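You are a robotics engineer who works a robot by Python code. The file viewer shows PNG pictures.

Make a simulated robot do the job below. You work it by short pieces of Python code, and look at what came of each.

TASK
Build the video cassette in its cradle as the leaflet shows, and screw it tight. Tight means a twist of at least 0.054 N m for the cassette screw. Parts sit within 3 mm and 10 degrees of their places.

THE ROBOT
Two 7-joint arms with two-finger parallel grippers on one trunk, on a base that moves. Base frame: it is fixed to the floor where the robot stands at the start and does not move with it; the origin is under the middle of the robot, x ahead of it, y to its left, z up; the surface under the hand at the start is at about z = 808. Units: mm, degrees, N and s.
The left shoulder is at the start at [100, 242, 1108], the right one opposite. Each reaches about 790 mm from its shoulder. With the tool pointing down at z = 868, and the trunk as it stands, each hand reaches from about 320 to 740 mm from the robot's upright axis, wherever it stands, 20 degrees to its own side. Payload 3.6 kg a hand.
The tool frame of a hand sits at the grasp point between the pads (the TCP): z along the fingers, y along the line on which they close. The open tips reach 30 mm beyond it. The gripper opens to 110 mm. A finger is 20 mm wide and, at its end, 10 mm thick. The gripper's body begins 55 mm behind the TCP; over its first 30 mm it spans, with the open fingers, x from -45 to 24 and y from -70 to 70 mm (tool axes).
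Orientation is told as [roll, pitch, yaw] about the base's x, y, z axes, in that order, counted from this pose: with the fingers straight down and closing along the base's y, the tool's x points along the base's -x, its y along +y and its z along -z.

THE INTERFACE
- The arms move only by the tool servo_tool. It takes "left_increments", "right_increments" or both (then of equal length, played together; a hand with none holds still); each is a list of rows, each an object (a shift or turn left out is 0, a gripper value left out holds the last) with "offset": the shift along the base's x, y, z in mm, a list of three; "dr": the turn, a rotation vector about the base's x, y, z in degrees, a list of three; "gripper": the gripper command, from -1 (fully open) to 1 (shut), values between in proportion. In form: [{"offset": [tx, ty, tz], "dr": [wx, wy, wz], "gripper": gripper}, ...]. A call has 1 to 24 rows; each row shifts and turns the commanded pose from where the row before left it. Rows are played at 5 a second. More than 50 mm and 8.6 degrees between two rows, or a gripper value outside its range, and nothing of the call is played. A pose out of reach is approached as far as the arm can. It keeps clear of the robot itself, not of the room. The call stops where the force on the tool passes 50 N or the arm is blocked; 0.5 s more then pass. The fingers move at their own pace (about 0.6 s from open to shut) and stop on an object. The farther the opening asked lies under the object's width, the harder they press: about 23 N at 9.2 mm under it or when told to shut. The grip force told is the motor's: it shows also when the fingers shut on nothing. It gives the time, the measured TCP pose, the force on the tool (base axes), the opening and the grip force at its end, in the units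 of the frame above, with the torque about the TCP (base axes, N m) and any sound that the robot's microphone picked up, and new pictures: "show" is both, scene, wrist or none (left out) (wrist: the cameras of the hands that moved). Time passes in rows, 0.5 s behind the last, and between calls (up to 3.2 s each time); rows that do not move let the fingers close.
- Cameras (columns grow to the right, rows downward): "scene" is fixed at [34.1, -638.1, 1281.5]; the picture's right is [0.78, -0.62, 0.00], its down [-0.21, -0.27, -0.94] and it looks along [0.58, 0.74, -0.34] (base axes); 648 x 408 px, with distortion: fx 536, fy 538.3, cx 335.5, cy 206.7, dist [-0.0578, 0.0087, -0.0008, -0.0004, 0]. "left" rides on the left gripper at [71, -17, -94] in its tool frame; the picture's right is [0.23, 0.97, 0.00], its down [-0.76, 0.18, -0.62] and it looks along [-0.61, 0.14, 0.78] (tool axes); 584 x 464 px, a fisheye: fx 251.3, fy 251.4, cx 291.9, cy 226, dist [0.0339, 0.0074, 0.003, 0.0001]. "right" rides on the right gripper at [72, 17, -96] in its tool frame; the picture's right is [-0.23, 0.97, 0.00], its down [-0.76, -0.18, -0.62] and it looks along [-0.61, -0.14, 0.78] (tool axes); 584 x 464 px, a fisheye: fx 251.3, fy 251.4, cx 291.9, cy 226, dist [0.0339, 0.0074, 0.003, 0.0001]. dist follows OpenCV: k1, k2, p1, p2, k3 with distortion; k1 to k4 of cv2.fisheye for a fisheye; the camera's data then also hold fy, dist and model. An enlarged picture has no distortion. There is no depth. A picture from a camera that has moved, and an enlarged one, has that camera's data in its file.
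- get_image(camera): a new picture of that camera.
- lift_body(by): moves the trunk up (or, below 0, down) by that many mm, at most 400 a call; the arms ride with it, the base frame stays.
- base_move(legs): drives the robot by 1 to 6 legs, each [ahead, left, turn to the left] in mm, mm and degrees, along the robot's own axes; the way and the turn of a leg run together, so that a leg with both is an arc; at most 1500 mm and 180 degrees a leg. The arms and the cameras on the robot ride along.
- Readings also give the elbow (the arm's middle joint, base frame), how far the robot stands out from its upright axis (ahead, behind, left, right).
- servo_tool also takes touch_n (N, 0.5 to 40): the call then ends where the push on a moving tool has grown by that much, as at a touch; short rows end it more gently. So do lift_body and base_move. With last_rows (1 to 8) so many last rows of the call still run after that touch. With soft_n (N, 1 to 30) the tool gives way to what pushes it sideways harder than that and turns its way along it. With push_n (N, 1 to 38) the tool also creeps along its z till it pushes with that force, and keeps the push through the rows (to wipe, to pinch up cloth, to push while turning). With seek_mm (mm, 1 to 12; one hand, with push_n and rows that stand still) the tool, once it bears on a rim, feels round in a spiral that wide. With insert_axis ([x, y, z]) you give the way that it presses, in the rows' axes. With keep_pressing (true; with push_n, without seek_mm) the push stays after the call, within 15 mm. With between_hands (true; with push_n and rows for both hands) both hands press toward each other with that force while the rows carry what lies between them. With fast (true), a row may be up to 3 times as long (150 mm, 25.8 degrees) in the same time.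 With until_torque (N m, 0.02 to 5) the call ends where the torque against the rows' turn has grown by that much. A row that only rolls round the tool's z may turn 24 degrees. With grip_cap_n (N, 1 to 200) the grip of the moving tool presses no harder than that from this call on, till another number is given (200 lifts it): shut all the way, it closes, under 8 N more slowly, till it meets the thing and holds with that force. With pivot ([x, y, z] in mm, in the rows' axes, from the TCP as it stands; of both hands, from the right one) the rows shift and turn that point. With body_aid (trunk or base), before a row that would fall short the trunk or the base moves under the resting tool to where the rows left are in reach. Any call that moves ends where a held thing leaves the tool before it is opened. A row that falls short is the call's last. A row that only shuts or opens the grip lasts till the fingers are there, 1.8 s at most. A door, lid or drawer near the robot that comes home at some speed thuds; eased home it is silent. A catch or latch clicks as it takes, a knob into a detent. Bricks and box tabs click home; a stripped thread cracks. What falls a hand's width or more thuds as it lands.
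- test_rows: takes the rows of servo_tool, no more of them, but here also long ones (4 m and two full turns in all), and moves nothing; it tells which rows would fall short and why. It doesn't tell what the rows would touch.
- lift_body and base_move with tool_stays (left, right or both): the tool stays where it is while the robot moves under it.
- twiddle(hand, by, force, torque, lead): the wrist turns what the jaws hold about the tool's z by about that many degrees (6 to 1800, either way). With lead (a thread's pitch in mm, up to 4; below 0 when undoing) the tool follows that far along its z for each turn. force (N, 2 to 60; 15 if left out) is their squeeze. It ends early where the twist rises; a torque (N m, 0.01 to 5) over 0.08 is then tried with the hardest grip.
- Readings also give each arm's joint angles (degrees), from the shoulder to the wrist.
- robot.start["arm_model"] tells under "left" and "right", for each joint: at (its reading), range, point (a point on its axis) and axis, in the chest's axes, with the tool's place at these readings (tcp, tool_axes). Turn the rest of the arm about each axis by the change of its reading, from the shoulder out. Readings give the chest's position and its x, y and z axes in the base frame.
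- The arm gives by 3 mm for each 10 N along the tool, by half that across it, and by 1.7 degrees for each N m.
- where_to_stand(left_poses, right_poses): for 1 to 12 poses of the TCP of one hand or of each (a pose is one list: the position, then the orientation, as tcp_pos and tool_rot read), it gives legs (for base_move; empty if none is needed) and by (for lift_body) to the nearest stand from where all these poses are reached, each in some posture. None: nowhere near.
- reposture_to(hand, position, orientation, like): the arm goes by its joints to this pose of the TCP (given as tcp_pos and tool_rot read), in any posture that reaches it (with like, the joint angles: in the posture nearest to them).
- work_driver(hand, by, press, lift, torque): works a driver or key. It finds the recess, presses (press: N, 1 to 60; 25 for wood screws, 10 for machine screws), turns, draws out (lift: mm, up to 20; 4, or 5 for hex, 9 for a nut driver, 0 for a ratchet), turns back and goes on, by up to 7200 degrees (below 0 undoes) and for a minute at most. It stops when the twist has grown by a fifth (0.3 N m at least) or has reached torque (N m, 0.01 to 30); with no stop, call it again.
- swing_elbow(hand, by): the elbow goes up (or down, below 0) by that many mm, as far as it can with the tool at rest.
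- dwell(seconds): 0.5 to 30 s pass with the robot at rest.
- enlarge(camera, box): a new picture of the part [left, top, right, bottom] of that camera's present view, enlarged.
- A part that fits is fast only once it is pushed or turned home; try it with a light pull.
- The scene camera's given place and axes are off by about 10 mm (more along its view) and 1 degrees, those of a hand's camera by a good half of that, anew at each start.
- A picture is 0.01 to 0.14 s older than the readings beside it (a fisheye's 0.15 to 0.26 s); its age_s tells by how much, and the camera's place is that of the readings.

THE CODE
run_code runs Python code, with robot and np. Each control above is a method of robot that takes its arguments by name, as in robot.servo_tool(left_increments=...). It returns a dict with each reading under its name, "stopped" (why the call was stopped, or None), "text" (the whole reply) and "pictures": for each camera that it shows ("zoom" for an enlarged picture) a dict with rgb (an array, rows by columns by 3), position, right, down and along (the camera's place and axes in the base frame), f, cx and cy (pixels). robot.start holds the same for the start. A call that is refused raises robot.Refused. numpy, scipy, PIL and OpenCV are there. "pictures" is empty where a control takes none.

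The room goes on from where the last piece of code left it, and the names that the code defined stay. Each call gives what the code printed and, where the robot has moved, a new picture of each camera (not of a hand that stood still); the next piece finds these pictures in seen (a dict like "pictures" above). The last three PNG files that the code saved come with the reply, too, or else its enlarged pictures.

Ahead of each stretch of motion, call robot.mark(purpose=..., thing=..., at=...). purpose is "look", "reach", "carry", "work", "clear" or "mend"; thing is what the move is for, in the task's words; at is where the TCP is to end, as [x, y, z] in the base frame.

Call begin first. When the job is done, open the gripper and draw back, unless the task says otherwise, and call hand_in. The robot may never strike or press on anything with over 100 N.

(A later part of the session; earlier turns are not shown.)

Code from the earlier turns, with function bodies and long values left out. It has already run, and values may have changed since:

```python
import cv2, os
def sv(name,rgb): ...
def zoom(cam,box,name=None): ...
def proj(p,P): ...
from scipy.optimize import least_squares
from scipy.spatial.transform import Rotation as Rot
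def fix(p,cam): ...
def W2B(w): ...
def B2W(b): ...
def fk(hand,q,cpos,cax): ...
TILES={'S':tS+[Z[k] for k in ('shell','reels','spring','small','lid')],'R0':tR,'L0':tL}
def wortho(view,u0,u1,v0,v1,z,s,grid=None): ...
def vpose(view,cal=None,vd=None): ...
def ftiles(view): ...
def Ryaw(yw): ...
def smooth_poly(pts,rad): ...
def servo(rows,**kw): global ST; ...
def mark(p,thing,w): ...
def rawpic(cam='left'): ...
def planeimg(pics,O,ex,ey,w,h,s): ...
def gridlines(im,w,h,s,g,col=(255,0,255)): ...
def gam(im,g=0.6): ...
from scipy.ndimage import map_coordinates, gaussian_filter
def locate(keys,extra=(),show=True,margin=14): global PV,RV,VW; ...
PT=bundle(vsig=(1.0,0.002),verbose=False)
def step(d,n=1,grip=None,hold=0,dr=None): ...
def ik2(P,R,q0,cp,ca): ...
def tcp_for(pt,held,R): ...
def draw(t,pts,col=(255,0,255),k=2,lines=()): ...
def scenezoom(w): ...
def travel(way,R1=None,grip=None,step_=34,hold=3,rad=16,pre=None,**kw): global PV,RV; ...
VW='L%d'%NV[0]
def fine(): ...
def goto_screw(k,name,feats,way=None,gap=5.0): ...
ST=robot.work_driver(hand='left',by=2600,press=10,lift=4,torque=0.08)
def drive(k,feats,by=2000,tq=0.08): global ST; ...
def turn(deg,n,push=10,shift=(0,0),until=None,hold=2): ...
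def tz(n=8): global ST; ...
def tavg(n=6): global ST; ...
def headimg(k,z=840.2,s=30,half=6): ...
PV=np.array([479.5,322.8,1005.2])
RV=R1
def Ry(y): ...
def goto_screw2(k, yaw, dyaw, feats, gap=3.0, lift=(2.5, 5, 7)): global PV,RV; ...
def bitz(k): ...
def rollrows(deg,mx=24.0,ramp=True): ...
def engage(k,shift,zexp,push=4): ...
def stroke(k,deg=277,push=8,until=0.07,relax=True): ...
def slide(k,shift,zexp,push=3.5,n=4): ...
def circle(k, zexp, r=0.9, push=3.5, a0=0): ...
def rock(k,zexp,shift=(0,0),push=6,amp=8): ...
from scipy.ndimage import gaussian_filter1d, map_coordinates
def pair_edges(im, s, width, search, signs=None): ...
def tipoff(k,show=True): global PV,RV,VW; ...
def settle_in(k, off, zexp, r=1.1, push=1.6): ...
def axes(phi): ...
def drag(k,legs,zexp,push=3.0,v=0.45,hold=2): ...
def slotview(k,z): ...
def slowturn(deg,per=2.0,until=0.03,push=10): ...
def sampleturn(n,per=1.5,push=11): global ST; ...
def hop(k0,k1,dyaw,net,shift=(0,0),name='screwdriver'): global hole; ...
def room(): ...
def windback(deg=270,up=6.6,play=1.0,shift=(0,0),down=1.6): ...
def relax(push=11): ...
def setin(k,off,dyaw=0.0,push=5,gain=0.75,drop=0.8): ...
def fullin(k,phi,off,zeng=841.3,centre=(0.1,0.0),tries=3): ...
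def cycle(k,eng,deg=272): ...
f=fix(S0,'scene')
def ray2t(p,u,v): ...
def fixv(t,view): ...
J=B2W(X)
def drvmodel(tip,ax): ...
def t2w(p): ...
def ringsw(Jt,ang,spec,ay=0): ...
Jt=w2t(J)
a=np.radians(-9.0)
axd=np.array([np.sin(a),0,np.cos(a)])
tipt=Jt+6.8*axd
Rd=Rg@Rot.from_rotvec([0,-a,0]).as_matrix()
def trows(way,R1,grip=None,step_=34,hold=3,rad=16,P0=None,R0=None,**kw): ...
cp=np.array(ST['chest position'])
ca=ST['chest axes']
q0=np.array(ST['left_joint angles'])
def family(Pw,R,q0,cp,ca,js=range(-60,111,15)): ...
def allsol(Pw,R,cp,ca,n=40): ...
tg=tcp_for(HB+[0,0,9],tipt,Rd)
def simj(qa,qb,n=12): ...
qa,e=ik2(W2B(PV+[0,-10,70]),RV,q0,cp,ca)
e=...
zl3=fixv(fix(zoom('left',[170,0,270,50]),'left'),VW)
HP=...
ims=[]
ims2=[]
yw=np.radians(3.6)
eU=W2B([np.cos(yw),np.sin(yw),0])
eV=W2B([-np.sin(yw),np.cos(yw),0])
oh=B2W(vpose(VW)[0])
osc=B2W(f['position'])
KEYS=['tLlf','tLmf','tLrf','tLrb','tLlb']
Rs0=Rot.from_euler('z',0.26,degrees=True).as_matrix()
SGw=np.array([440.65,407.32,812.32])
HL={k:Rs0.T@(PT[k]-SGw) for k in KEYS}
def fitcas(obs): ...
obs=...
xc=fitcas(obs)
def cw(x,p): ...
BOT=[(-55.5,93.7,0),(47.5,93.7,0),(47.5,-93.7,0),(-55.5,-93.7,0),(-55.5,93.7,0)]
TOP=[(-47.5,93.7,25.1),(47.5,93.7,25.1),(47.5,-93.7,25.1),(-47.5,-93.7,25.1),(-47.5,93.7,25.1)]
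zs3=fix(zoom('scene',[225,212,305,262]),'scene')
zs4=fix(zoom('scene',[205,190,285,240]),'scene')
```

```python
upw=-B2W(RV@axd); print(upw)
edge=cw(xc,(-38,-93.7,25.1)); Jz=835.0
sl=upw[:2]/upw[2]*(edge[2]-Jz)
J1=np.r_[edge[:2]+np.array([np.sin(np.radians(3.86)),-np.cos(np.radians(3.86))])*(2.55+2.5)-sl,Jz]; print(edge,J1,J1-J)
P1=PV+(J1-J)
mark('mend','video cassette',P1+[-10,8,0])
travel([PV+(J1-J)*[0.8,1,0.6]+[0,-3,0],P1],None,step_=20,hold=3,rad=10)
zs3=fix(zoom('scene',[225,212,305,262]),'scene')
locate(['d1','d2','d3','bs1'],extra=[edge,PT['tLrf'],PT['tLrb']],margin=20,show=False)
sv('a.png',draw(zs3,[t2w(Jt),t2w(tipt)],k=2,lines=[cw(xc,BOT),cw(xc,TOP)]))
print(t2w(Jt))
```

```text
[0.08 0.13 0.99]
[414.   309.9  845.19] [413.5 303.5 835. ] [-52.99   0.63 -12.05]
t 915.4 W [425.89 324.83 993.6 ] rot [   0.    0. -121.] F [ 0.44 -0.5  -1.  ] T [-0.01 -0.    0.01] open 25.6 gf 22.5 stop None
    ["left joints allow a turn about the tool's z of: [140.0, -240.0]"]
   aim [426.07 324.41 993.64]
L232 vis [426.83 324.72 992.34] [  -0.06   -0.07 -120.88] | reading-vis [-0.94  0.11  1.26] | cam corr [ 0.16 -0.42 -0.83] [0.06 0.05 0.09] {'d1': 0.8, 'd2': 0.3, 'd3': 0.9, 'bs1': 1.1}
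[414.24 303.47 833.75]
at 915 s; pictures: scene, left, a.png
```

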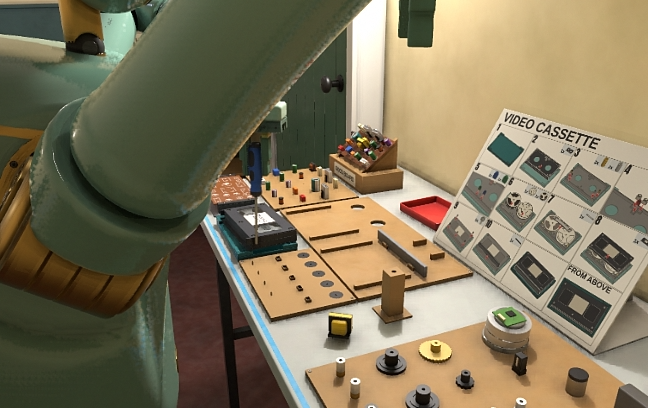

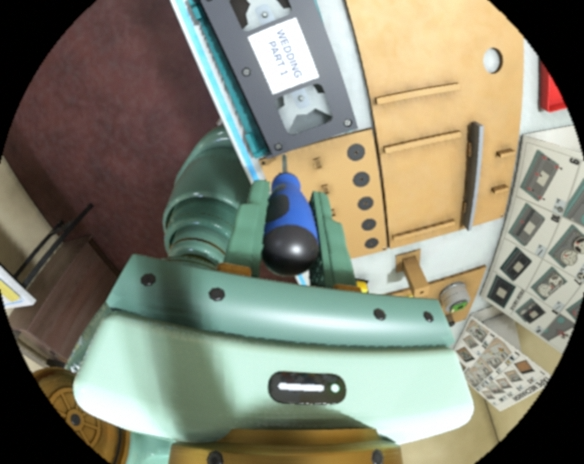

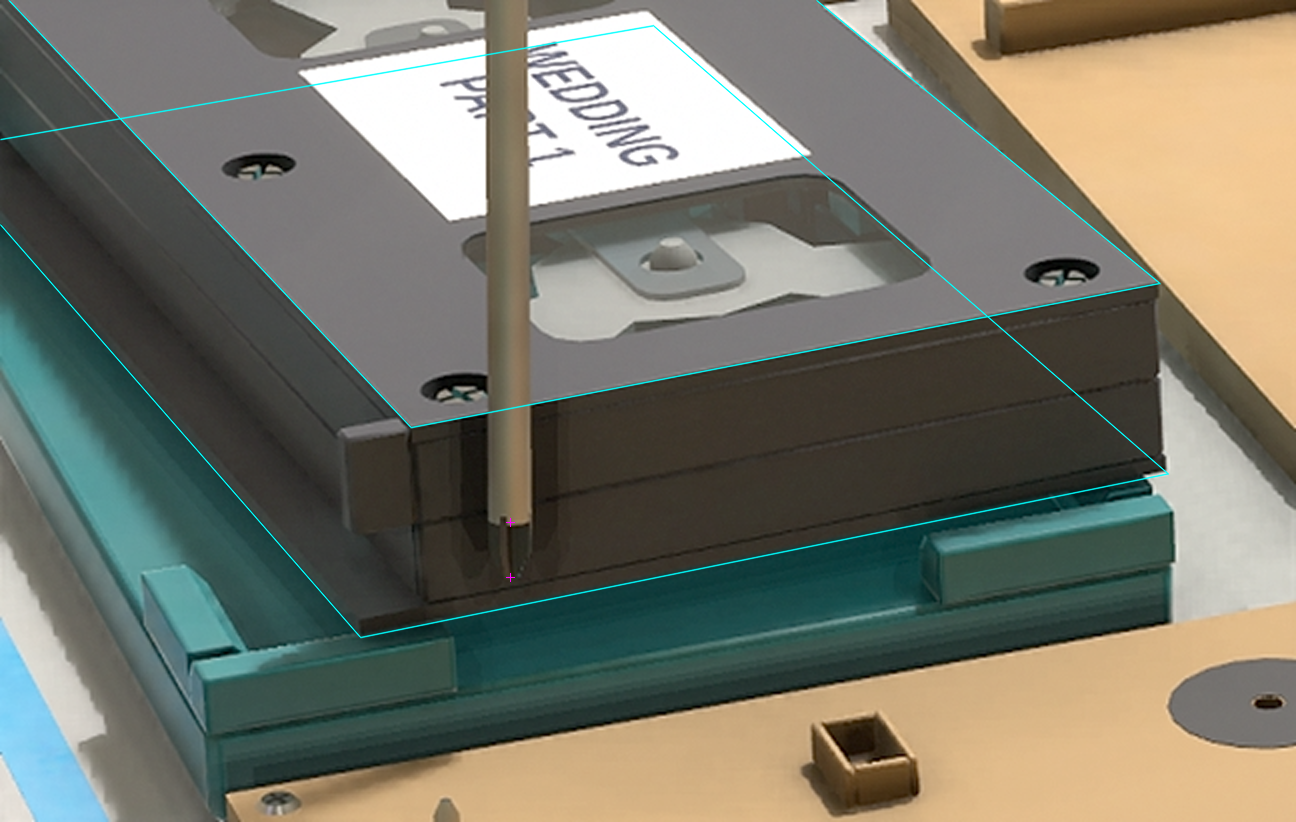

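```python
rows=step([0,3.2,0],2)+step([-10.9,5.0,0],10,hold=2)
print(robot.test_rows(left_increments=rows)['text'])
servo(rows,touch_n=4)
zs3=fix(zoom('scene',[225,212,305,262]),'scene'); x0=np.r_[SGw,0,0,0.26]
locate(['d1','d2','d3','bs1'],extra=[edge,PT['tLrf'],PT['tLrb']],margin=20,show=False)
sv('a.png',draw(zs3,[t2w(Jt),t2w(tipt)],k=2,lines=[cw(x0,BOT),cw(x0,TOP)]))
print(t2w(Jt))
```

```text
every row is in reach
t 918.4 W [415.35 331.03 995.5 ] rot [  -0.4    0.2 -121.1] F [-0.06  0.61 -0.8 ] T [ 0.01 -0.03  0.03] open 25.6 gf 22.9 stop None
    ["left joints allow a turn about the tool's z of: [140.0, -240.0]"]
L233 vis [415.82 330.88 994.06] [  -0.36    0.14 -120.92] | reading-vis [-0.48  0.14  1.44] | cam corr [-0.42 -0.58  0.71] [-0.08  0.06  0.  ] {'d1': 0.7, 'd2': 0.2, 'd3': 0.8, 'bs1': 0.4}
[402.8  310.55 835.38]
at 918 s; pictures: scene, left, a.png
```

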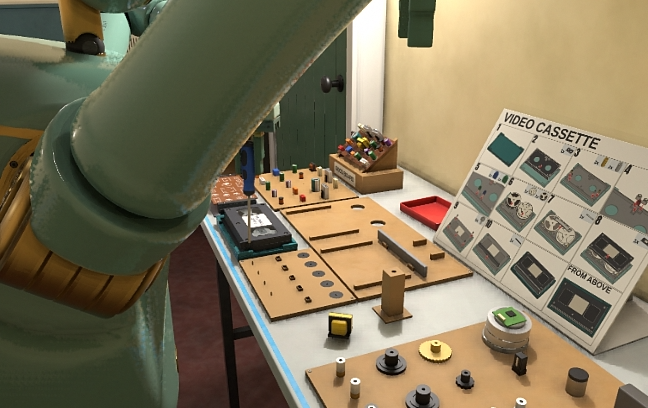

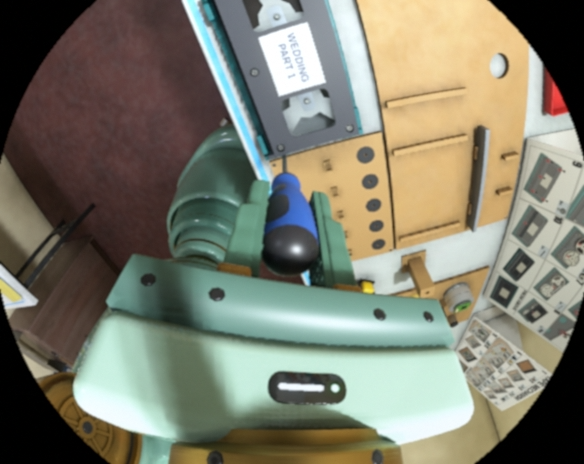

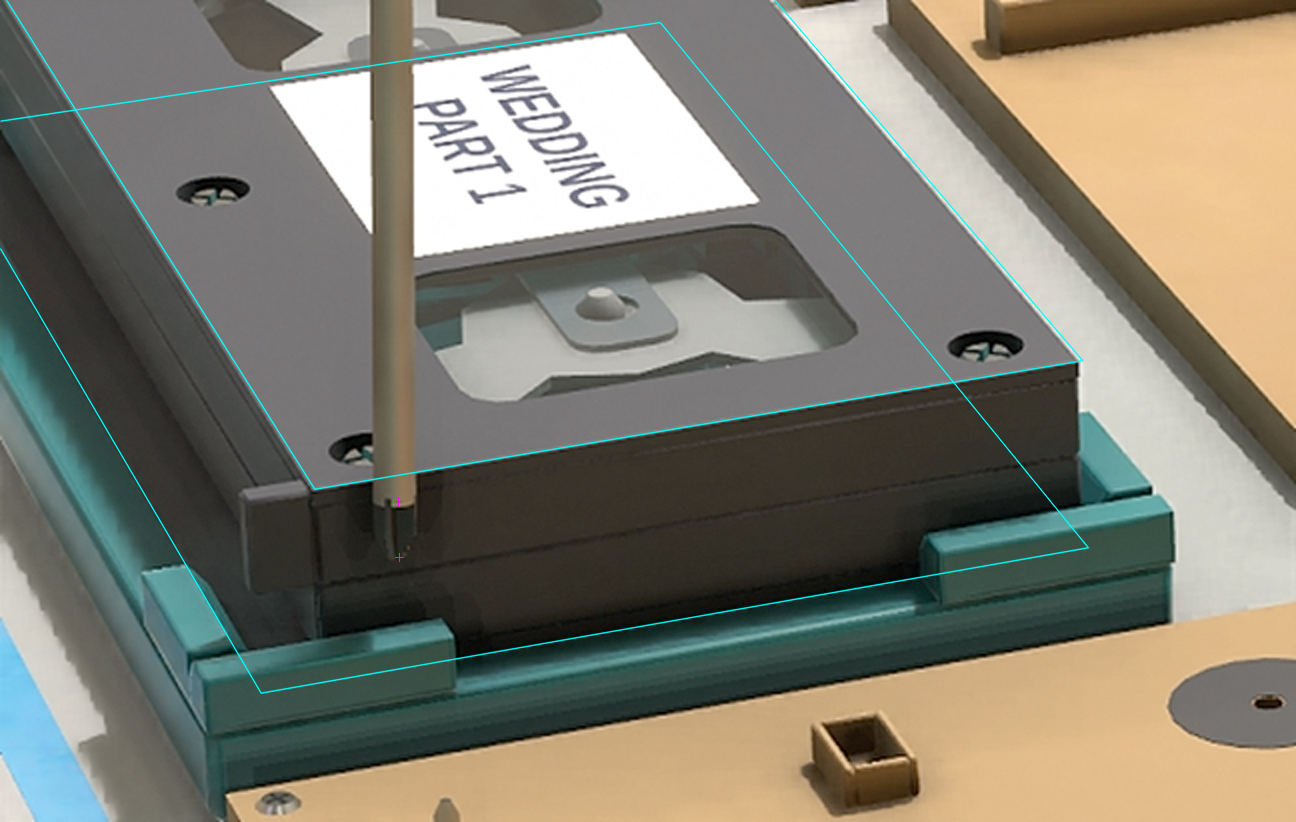

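```python
locate(['d1','d2','d3','bs1'],extra=[PT[k] for k in KEYS]+[np.array([441,452,834.]),np.array([441,362,834.]),np.array([420,440,834.]),np.array([460,440,834.]),np.array([460,380,834.])],margin=25,show=False)
im=gam(wortho(VW,375,505,295,515,837.4,5.5,grid=10),0.7).copy()
for k in KEYS: cv2.circle(im,(int((515-PT[k][1])*5.5),int((505-PT[k][0])*5.5)),25,(0,255,0),1)
sv('a.png',im)
ims=[];ims2=[]
for k in KEYS:
    g=PT[k]; t=scenezoom(g)
    ims.append(gridlines(gam(planeimg([t],W2B(g),W2B([0,-1,0]),W2B([-1,0,0]),12,12,20),0.7),12,12,20,2))
    ims2.append(gridlines(gam(planeimg(ftiles(VW),W2B(g),W2B([0,-1,0]),W2B([-1,0,0]),12,12,20),0.7),12,12,20,2))
sv('b.png',np.vstack([np.hstack(ims),np.hstack(ims2)]))
```

```text
L234 vis [415.82 330.88 994.06] [  -0.36    0.14 -120.91] | reading-vis [-0.48  0.15  1.44] | cam corr [-0.43 -0.58  0.71] [-0.08  0.06  0.  ] {'d1': 0.7, 'd2': 0.2, 'd3': 0.8, 'bs1': 0.4}
at 918 s; pictures: a.png, b.png
```

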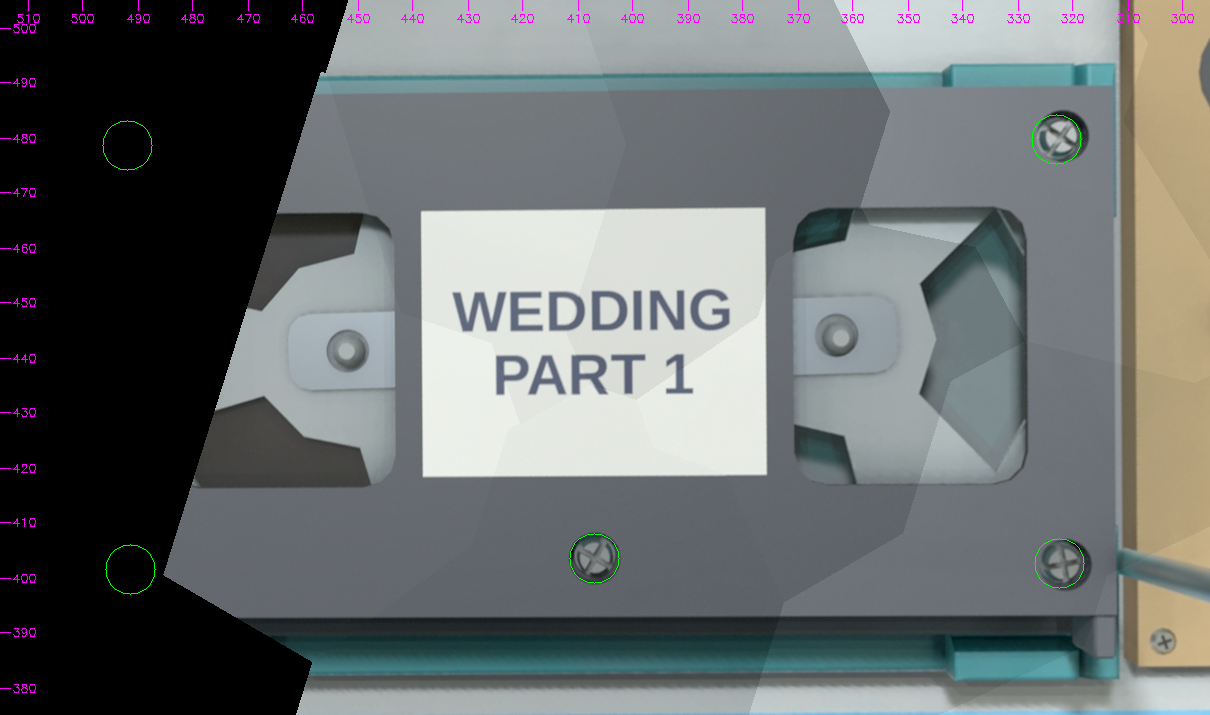

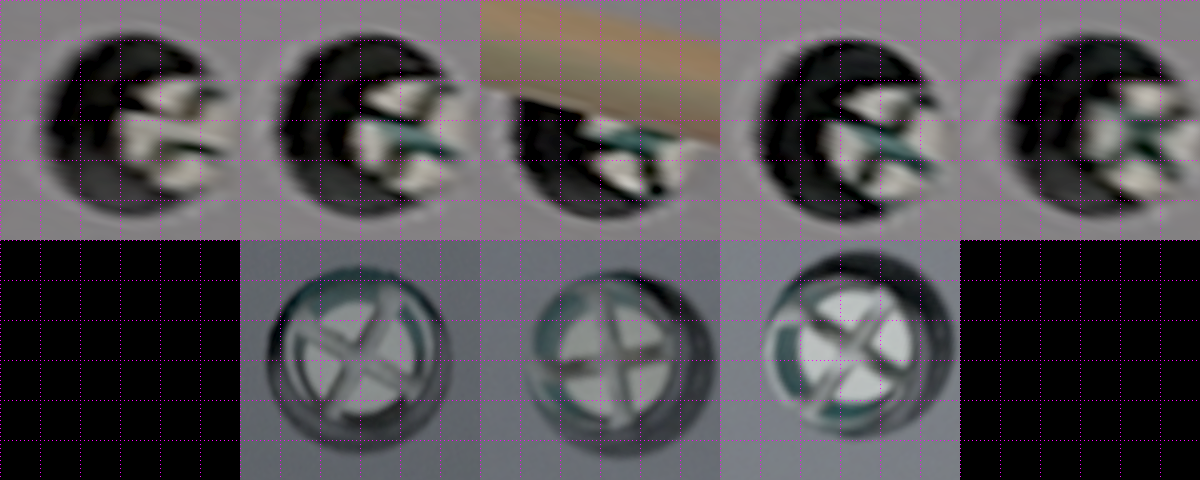

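```python
t=scenezoom(PT['tLrf']*[1,1,0]+[0,0,845.0])
pins=[np.array([441.4,452.3,835.]),np.array([441.9,362.3,835.])]
sv('a.png',draw(t,pins,k=2))
ims=[];ims2=[]
for g in pins:
    t=scenezoom(g); P=W2B(g); d=P-t['position']; d[2]=0; d/=np.linalg.norm(d); exx=np.array([d[1],-d[0],0])
    ims.append(gridlines(gam(planeimg([t],P,exx,[0,0,-1],24,16,20),0.7),24,16,20,2))
    ims2.append(gridlines(gam(planeimg(ftiles(VW),W2B(g),W2B([0,-1,0]),W2B([-1,0,0]),24,24,20),0.7),24,24,20,2))
sv('b.png',np.vstack([np.hstack(ims),np.hstack(ims2)]))
print(list(TILES.keys())[-5:], len(TILES))
```

```text
['L230', 'L231', 'L232', 'L233', 'L234'] 245
at 918 s; pictures: a.png, b.png
```

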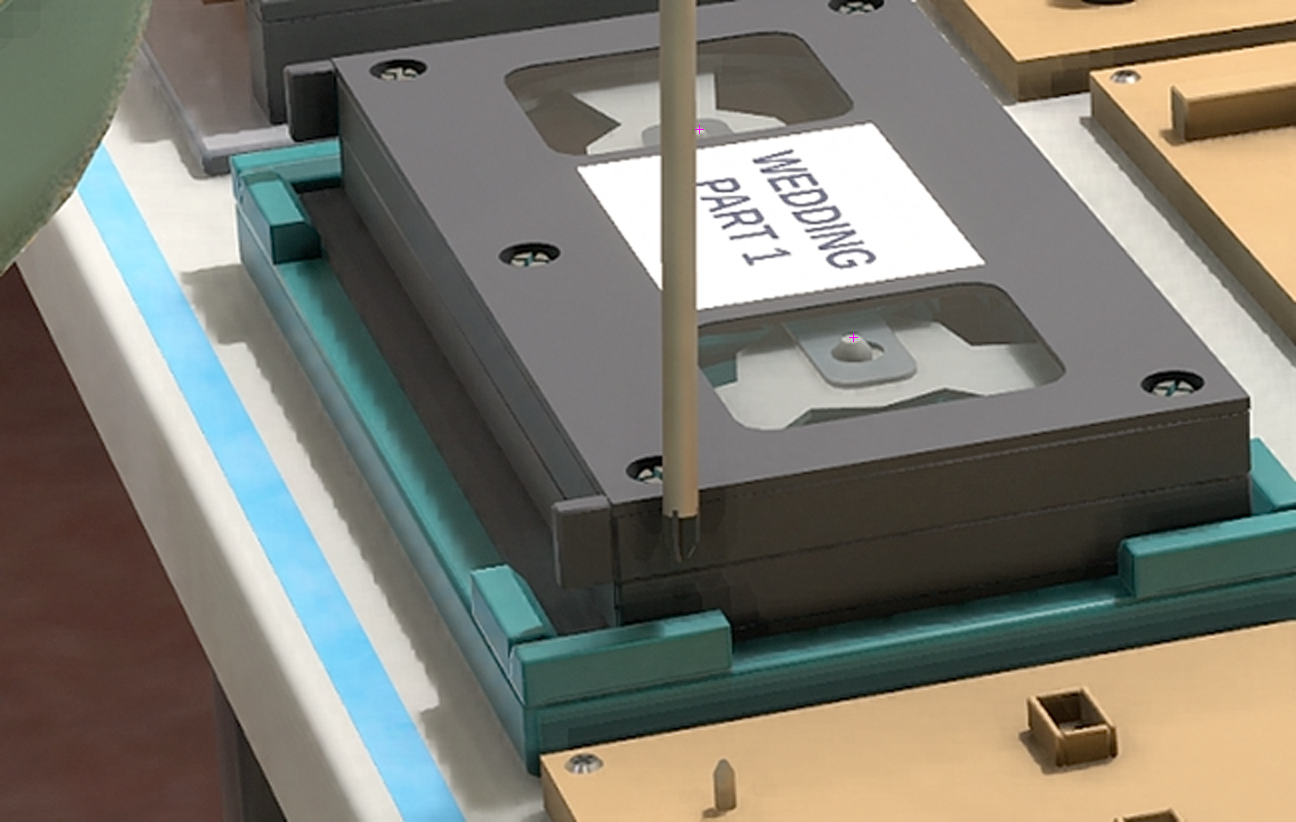

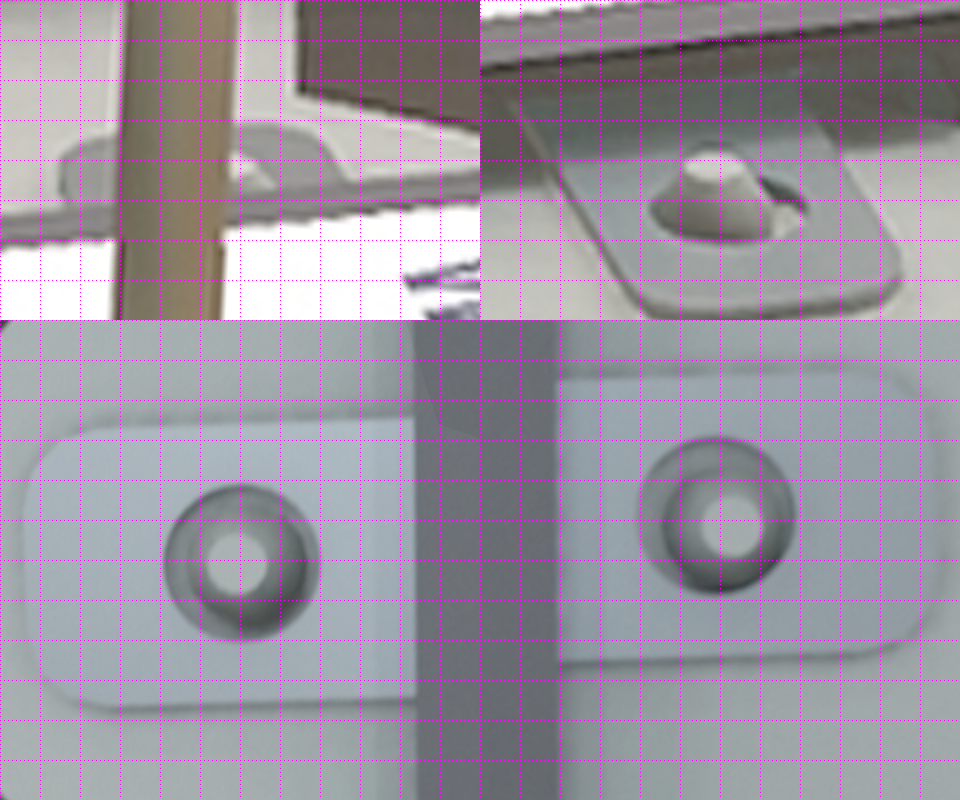

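```python
SHOW=[]
TILT=Rot.from_rotvec([0,-a,0]).as_matrix()
R1=Ryaw(-34.4)@TILT; hole=PT['tLrb']; TIP=tipt.copy()
tg=tcp_for(hole*[1,1,0]+[-0.4,-0.3,840.5],tipt,R1); print(tg,PV)
# the tip's own path: back off the wall, rise over the lid's edge, then across
tip0=t2w(tipt); tip1=hole*[1,1,0]+[-0.4,-0.3,840.5]
n=15; rv=Rot.from_matrix(R1@RV.T).as_rotvec(); C=smooth_poly([tip0,tip0+[2,-5,6],tip0+[14,-4,19],tip1+[-6,-2,6],tip1+[0,0,2.5]],6)
s_=np.r_[0,np.cumsum(np.linalg.norm(np.diff(C,axis=0),axis=1))]; tt=np.linspace(0,1,n+1); e_=tt*tt*(3-2*tt); e2=0.35*e_+0.65*tt
rows=[]; Pp=PV.copy(); Rp=RV
for i in range(1,n+1):
    tp=np.array([np.interp(e_[i]*s_[-1],s_,C[:,k]) for k in range(3)]); Ri=Rot.from_rotvec(rv*e2[i]).as_matrix()@RV; Pi=tcp_for(tp,tipt,Ri)
    rows+=step(Pi-Pp,1,dr=np.degrees(Rot.from_matrix(Ri@Rp.T).as_rotvec())); Pp,Rp=Pi,Ri
rows+=step([0,0,-1.7],1)+step([0,0,-0.8],1,hold=3)
tr=robot.test_rows(left_increments=rows)['text']; print(tr, max(np.linalg.norm(r_.get('dr',[0])) for r_ in rows))
if 'every row' in tr:
    mark('carry','screwdriver',tg); servo(rows)
    off,zb=tipoff('Lrb'); slotview('Lrb',837.0); print(B2W(RV@axd), t2w(tipt))
```

```text
[ 479.5   321.98 1007.8 ] [415.82 330.88 994.06]
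every row is in reach 6.79855793343228
t 922.5 W [ 476.99  324.15 1008.2 ] rot [  0.4   9.  -34.3] F [ 0.2  -0.36 -0.8 ] T [-0.02 -0.01  0.01] open 25.6 gf 22.9 stop None
    ["left joints allow a turn about the tool's z of: [240.0, -150.0]"]
   shaft vs model -0.09
   tip-head [1.53 6.02] | hand lat -6.19 (0.006 w5.89 rim 0.18) scene lat -0.30 hole -0.44 (0.057 0.139) bitz 846.25 yaw -34.2
[ 0.    0.01 -1.  ] [478.23 326.9  840.47]
at 923 s; pictures: scene, left, a.png, b.png
```

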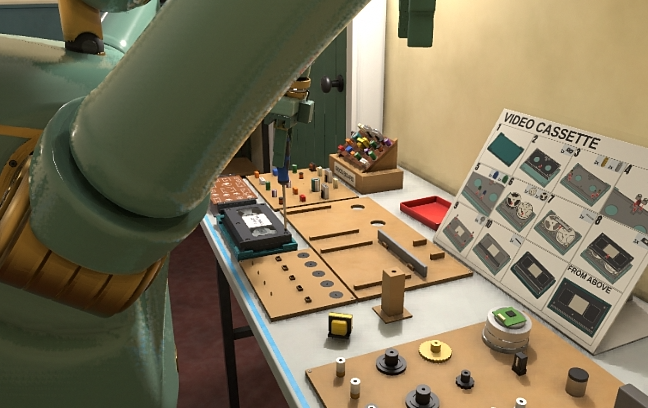

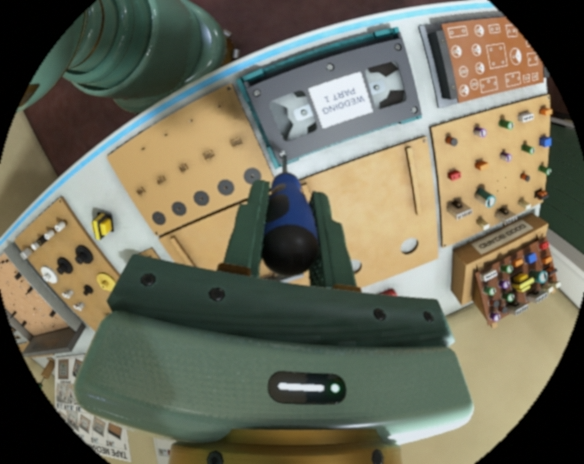

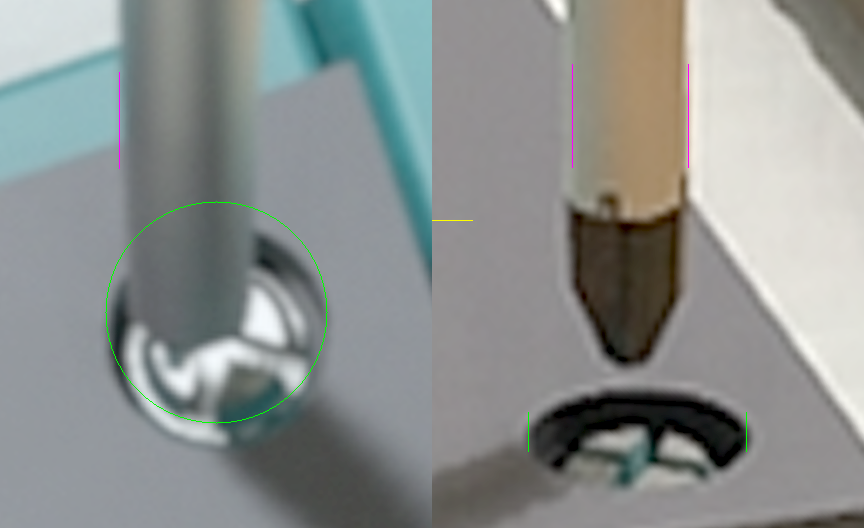

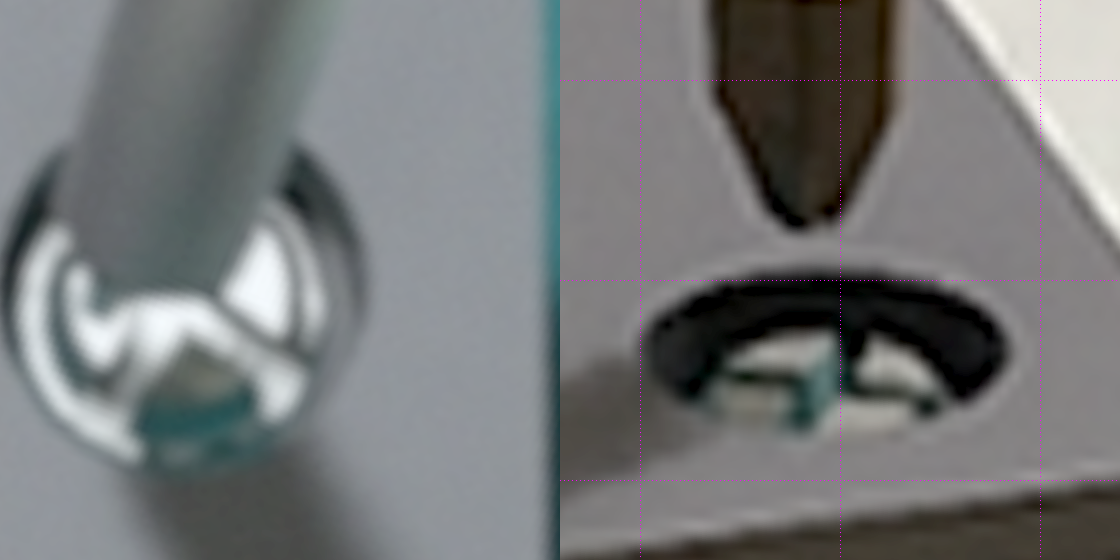

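```python
def pairfit(prof,c0,wlo,whi,rng_,s):
    g=np.abs(np.gradient(gaussian_filter1d(prof,1.5,axis=0),axis=0)); g=np.sqrt((g**2).sum(1)) if g.ndim>1 else g; best=(0,0,0)
    for w in range(int(wlo*s),int(whi*s)+1):
        for l in range(int(c0-rng_*s-w/2),int(c0+rng_*s-w/2)):
            if l<0 or l+w>=len(g): continue
            sc=np.sqrt(g[l]*g[l+w])
            if sc>best[0]: best=(sc,l,l+w)
    return best
def tipoff2(k):
    h=PT['t'+k]; s=24; raw=fix(rawpic(),'left'); P=W2B(h); u,v=proj(raw,P); t=fix(zoom('left',[u-48,v-44,u+48,v+34]),'left'); o=t['position']
    for it in range(2):
        d=P-o; d/=np.linalg.norm(d); ex=np.array([d[1],-d[0],0]); ex/=np.linalg.norm(ex); ey=np.cross(d,ex); ey*=np.sign(ey@(o-P)*0+ (-(ey[:2]@d[:2])))
        im=planeimg([t],P,ex,ey,20,24,s); g=gaussian_filter(np.sqrt(im.astype(float).mean(2)+4),1.5); el=-d[2]
        th=np.radians(np.r_[-35:215:4]); best=(-1e9,0,0)
        R_=3.5 if it==0 else 0.5
        for dx in np.arange(-R_,R_,0.1 if it==0 else 0.03):
            for dy in np.arange(-R_,R_,0.1 if it==0 else 0.05):
                def ring(r): return map_coordinates(g,[(12+dy+r*el*np.sin(th))*s,(10+dx+r*np.cos(th))*s],order=1)
                sc=np.minimum(np.abs(ring(4.85)-ring(4.4)),1.2).mean()
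                if sc>best[0]: best=(sc,dx,dy)
        if it==0: P=P+ex*best[1]+ey*best[2]
    sc,dx,dy=best; cx=(10+dx)*s; cy=(12+dy)*s
    prof=np.sqrt(im[int(cy-9.5*s):int(cy-6*s)].astype(float)+4).mean(0); e,l,r=pairfit(prof,cx,5.2,6.0,3,s); lh=((l+r)/2-cx)/s*5.0/((r-l)/s); exh=B2W(ex)[:2]
    A=gam(im,0.6).copy(); cv2.ellipse(A,(int(cx),int(cy)),(int(4.62*s),int(4.62*el*s)),0,0,360,(0,255,0),1)
    for x in (l,r): cv2.line(A,(x,int(cy-9.5*s)),(x,int(cy-6*s)),(255,0,255),1)
    ts=scenezoom(h+[0,0,5]); P=W2B(h); d=P-ts['position']; d[2]=0; d/=np.linalg.norm(d); ex=np.array([d[1],-d[0],0])
    im=planeimg([ts],P+[0,0,7],ex,[0,0,-1],20,24,s); q=np.sqrt(im.astype(float)+4)
    e1,l1,r1=pairfit(q[int(18.7*s):int(19.5*s)].mean(0),10*s,8.7,9.5,2,s)
    zb=bitz(k); y0=int((12+7-(zb-h[2])+0.8)*s); e2,l2,r2=pairfit(q[y0:y0+int(1.4*s)].mean(0),(l1+r1)/2,4.3,5.0,2.5,s); ls=((l2+r2)-(l1+r1))/2/s
    B=gam(im,0.6).copy()
    for x in (l1,r1): cv2.line(B,(x,int(18.3*s)),(x,int(20*s)),(0,255,0),1)
    for x in (l2,r2): cv2.line(B,(x,y0),(x,y0+int(1.4*s)),(255,0,255),1)
    off=np.linalg.solve(np.array([exh,B2W(ex)[:2]]),[lh,ls]); print('   tip-head',off.round(2),'hand %.2f scene %.2f bitz %.2f'%(lh,ls,zb))
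    SHOW.append(np.hstack([A,B])); sv('a.png',np.vstack(SHOW[-3:])); return off,zb
SHOW=[]; off,zb=tipoff2('Lrb')
```

```text
tip-head [-0.24  0.99] hand -0.87 scene -0.52 bitz 846.25
at 923 s; pictures: a.png
```

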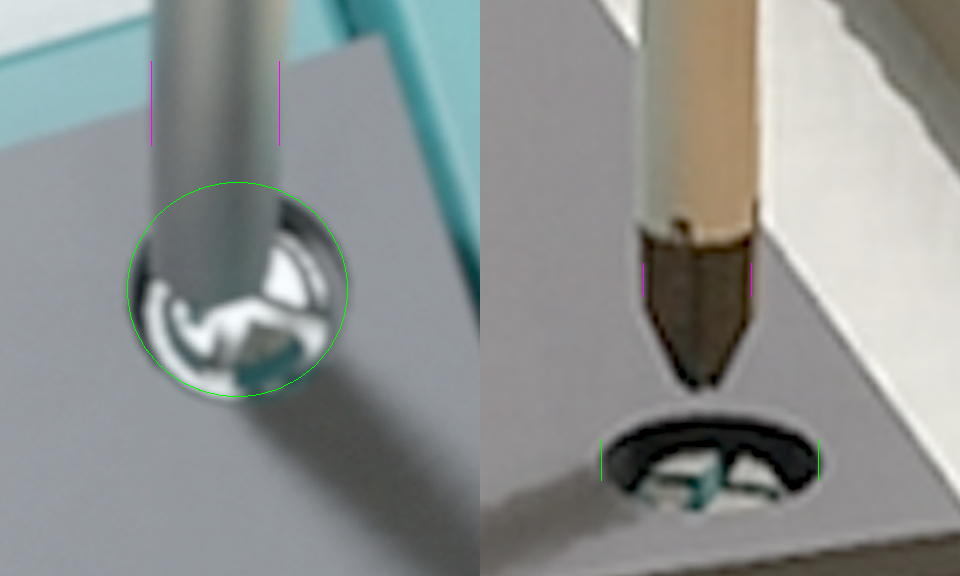

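```python
SHOW=[]
mark('work','cassette screw',tg-[0,0,6])
DN=dict(insert_axis=[0,0,-1],keep_pressing=True)
servo(step([-off[0]*0.8,-off[1]*0.8,-1.2],1,hold=2))
off,zb=tipoff2('Lrb')
if np.linalg.norm(off)<0.9:
    servo(step([0,0,-0.8],1,hold=4),push_n=4,**DN)
    off,zb=tipoff2('Lrb')
```

```text
t 923.2 W [ 477.79  320.74 1006.8 ] rot [  0.4   9.  -34.3] F [-0.22 -1.51 -0.7 ] T [ 0.02  0.01 -0.02] open 25.6 gf 22.9 stop None
    ["left joints allow a turn about the tool's z of: [240.0, -150.0]"]
   tip-head [0.04 0.49] hand -0.48 scene -0.10 bitz 845.25
t 924.4 W [ 477.67  320.81 1004.5 ] rot [  0.4   9.1 -34.3] F [-0.46  0.19  3.8 ] T [0.02 0.06 0.  ] open 25.6 gf 23.3 stop None
    ["left joints allow a turn about the tool's z of: [240.0, -150.0]"]
   tip-head [0.12 0.1 ] hand -0.13 scene 0.08 bitz 842.20
at 924 s; pictures: scene, left, a.png
```

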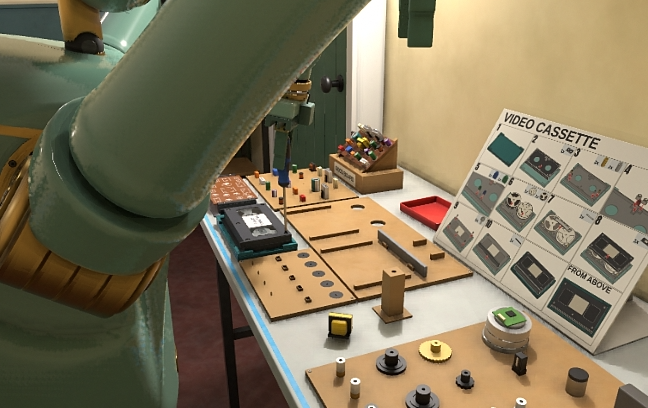

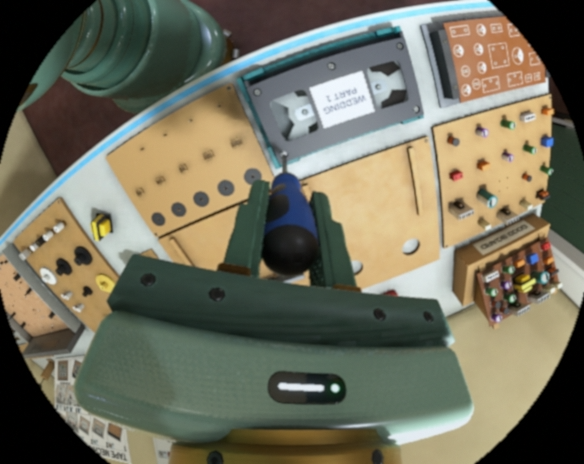

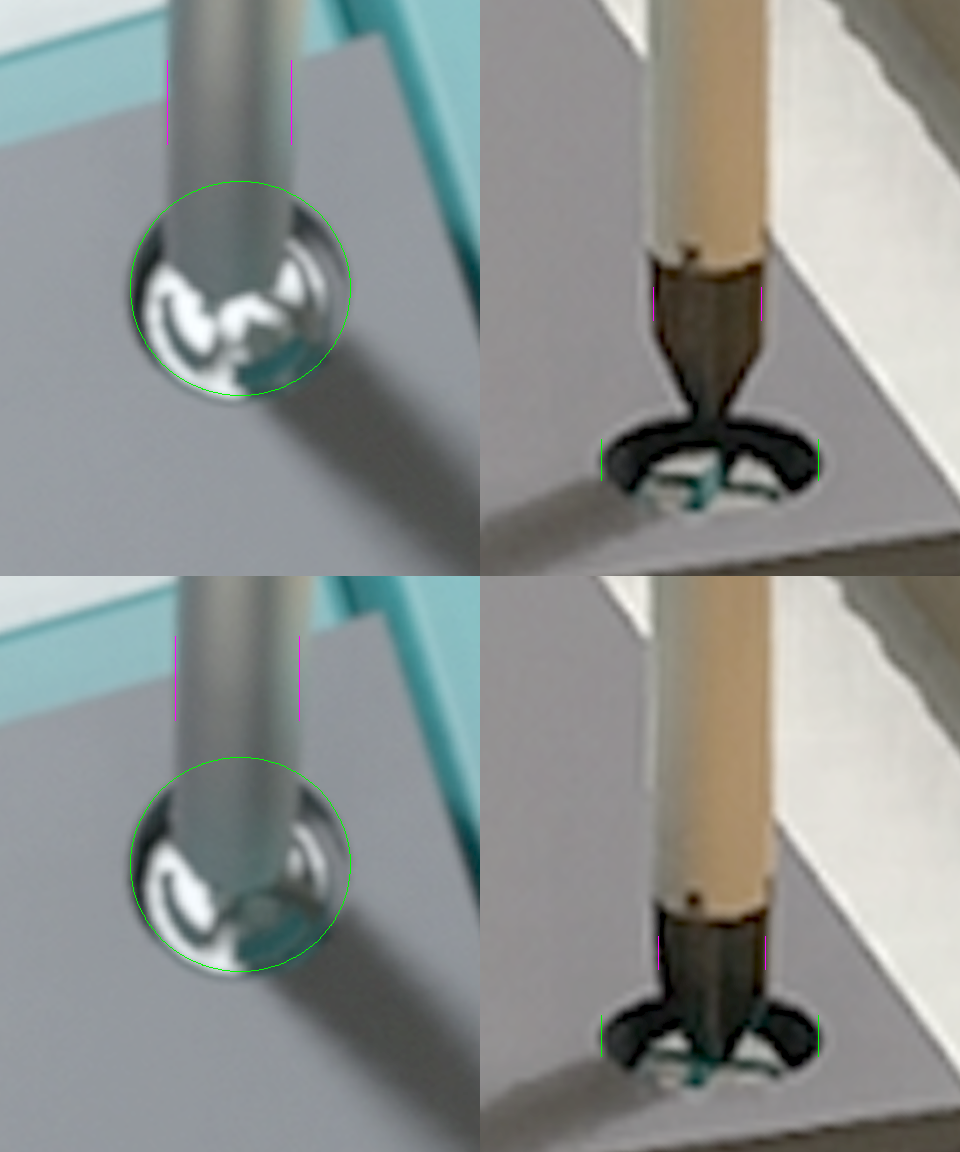

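```python
SHOW=[]
def drag2(legs,push=3.0,v=0.25,hold=2,dyaw=0):
    rows=[]
    for d in legs:
        n=max(1,int(np.ceil(np.linalg.norm(d)/v))); rows+=step([d[0],d[1],0],n,dr=[0,0,dyaw/len(legs)])
    servo(rows+step([0,0,0],hold),push_n=push,**DN)
drag2([(-0.8,-0.6)],dyaw=1.5)
off,zb=tipoff2('Lrb')
```

```text
t 925.9 W [ 478.05  321.33 1002.2 ] rot [  0.3   9.1 -32.8] F [-0.64 -0.69 -0.9 ] T [-0.01 -0.02 -0.01] open 25.6 gf 23.2 stop None
    ["left joints allow a turn about the tool's z of: [240.0, -150.0]"]
   tip-head [-0.26  0.08] hand -0.01 scene -0.27 bitz 840.05
at 926 s; pictures: scene, a.png
```

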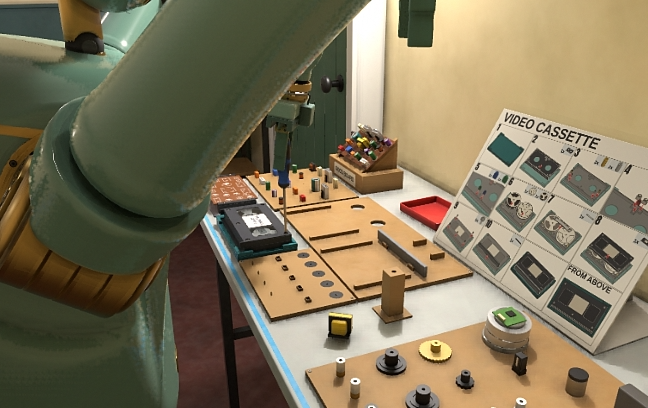

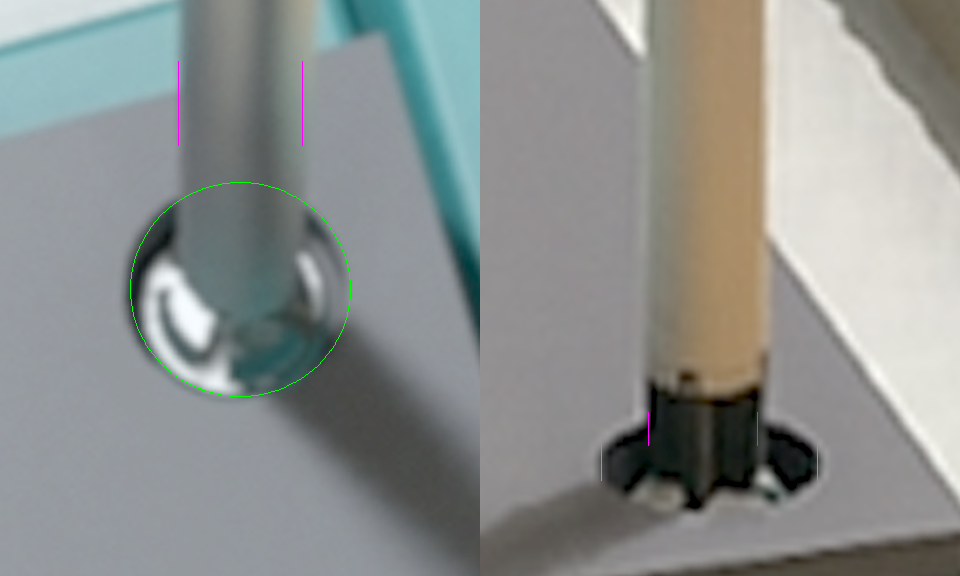

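```python
SHOW=[]
def sampleturn2(n,per=1.5,push=11):
    global ST
    T=[]
    for i in range(n):
        ST=robot.servo_tool(left_increments=[{'offset':[0,0,0],'dr':[0,0,-per]}],push_n=push,**DN); T.append(ST['left_torque'][2])
        if 'sound' in ST['text'] or 'crack' in ST['text']: print(ST['text'])
        if len(T)>=3 and np.mean(T[-3:])>0.11: break
    print('   Tz',T,'mean %.3f'%np.mean(T),'t',ST['time'],'yaw',ST['left_tool_rot'][2]+14.9, ST['left_ft_force'],ST['left_torque']); return T
servo(step([0,0,0],3),push_n=10,**DN)
T1=sampleturn2(9,per=2.0,push=10)
off,zb=tipoff2('Lrb')
```

```text
t 927.0 W [ 479.2  320.5 1003.3] rot [  0.5   9.3 -32.7] F [-0.62  0.77  8.9 ] T [0.1  0.09 0.04] open 25.6 gf 23.3 stop None
    ["left joints allow a turn about the tool's z of: [240.0, -150.0]"]
   Tz [0.01, 0.07, 0.06, 0.05, 0.04, 0.06, 0.05, 0.01, 0.08] mean 0.048 t 932.9 yaw -50.699999999999996 [-0.9, 1.0, 8.8] [0.15, 0.03, 0.08]
   tip-head [-0.55  0.25] hand 0.09 scene -0.60 bitz 839.70
at 933 s; pictures: scene, left, a.png
```

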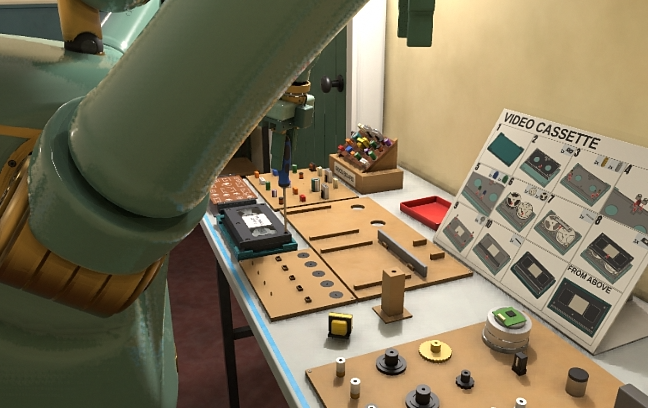

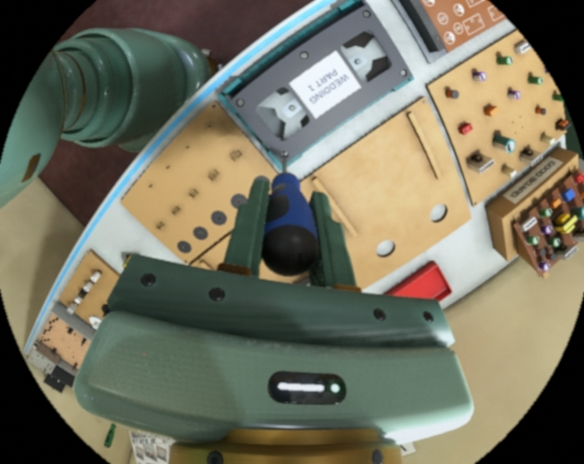

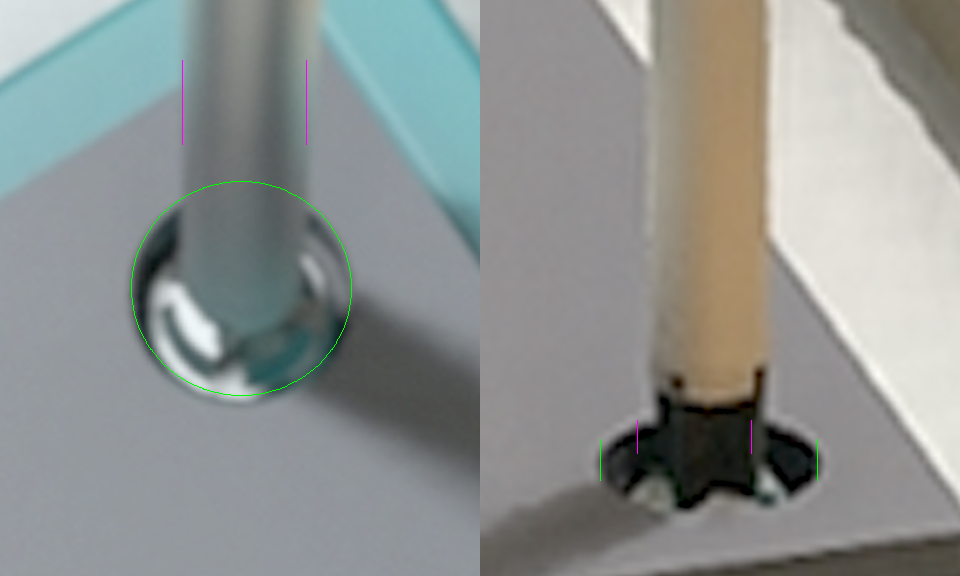

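```python
T2=sampleturn2(9,per=3.0,push=10)
```

```text
Tz [0.03, 0.01, 0.06, 0.08, 0.1, 0.06, 0.1, 0.08, 0.12] mean 0.071 t 938.9 yaw -77.5 [0.1, 0.6, 8.2] [0.21, 0.05, 0.12]
at 939 s; pictures: scene, left
```

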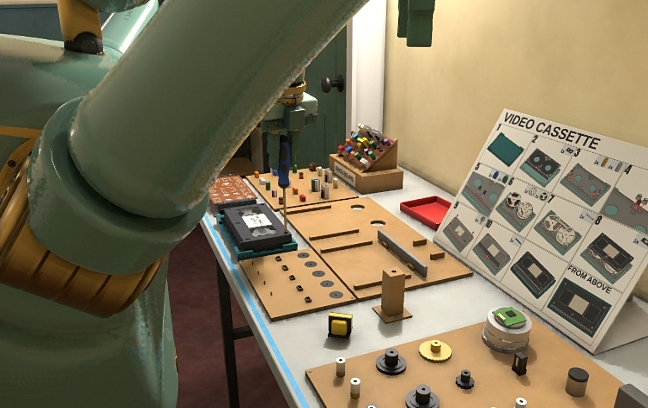

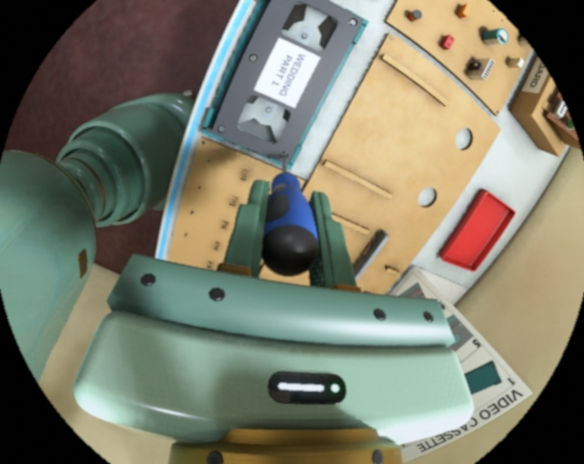

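```python
SHOW=[]
T=np.array([0.19,0.04]); sh=np.array([-T[1],T[0]])/0.167*0.8
servo([{'offset':[float(sh[0]),float(sh[1]),0],'dr':[0,0,2.0]}]+step([0,0,0],3),push_n=3,**DN)
print(ST['left_torque'],ST.get('left_mean force'))
off,zb=tipoff2('Lrb')
```

```text
t 940.0 W [ 477.01  322.91 1002.4 ] rot [  0.4   8.8 -75.7] F [0.26 0.17 3.6 ] T [-0.06 -0.05  0.07] open 25.6 gf 23.0 stop None
    ["left joints allow a turn about the tool's z of: [200.0, -180.0]"]
[-0.07, -0.03, 0.07] [0.09, -0.37, 2.5]
   tip-head [-1.11  1.5 ] hand 0.16 scene -1.50 bitz 839.75
at 940 s; pictures: scene, a.png
```

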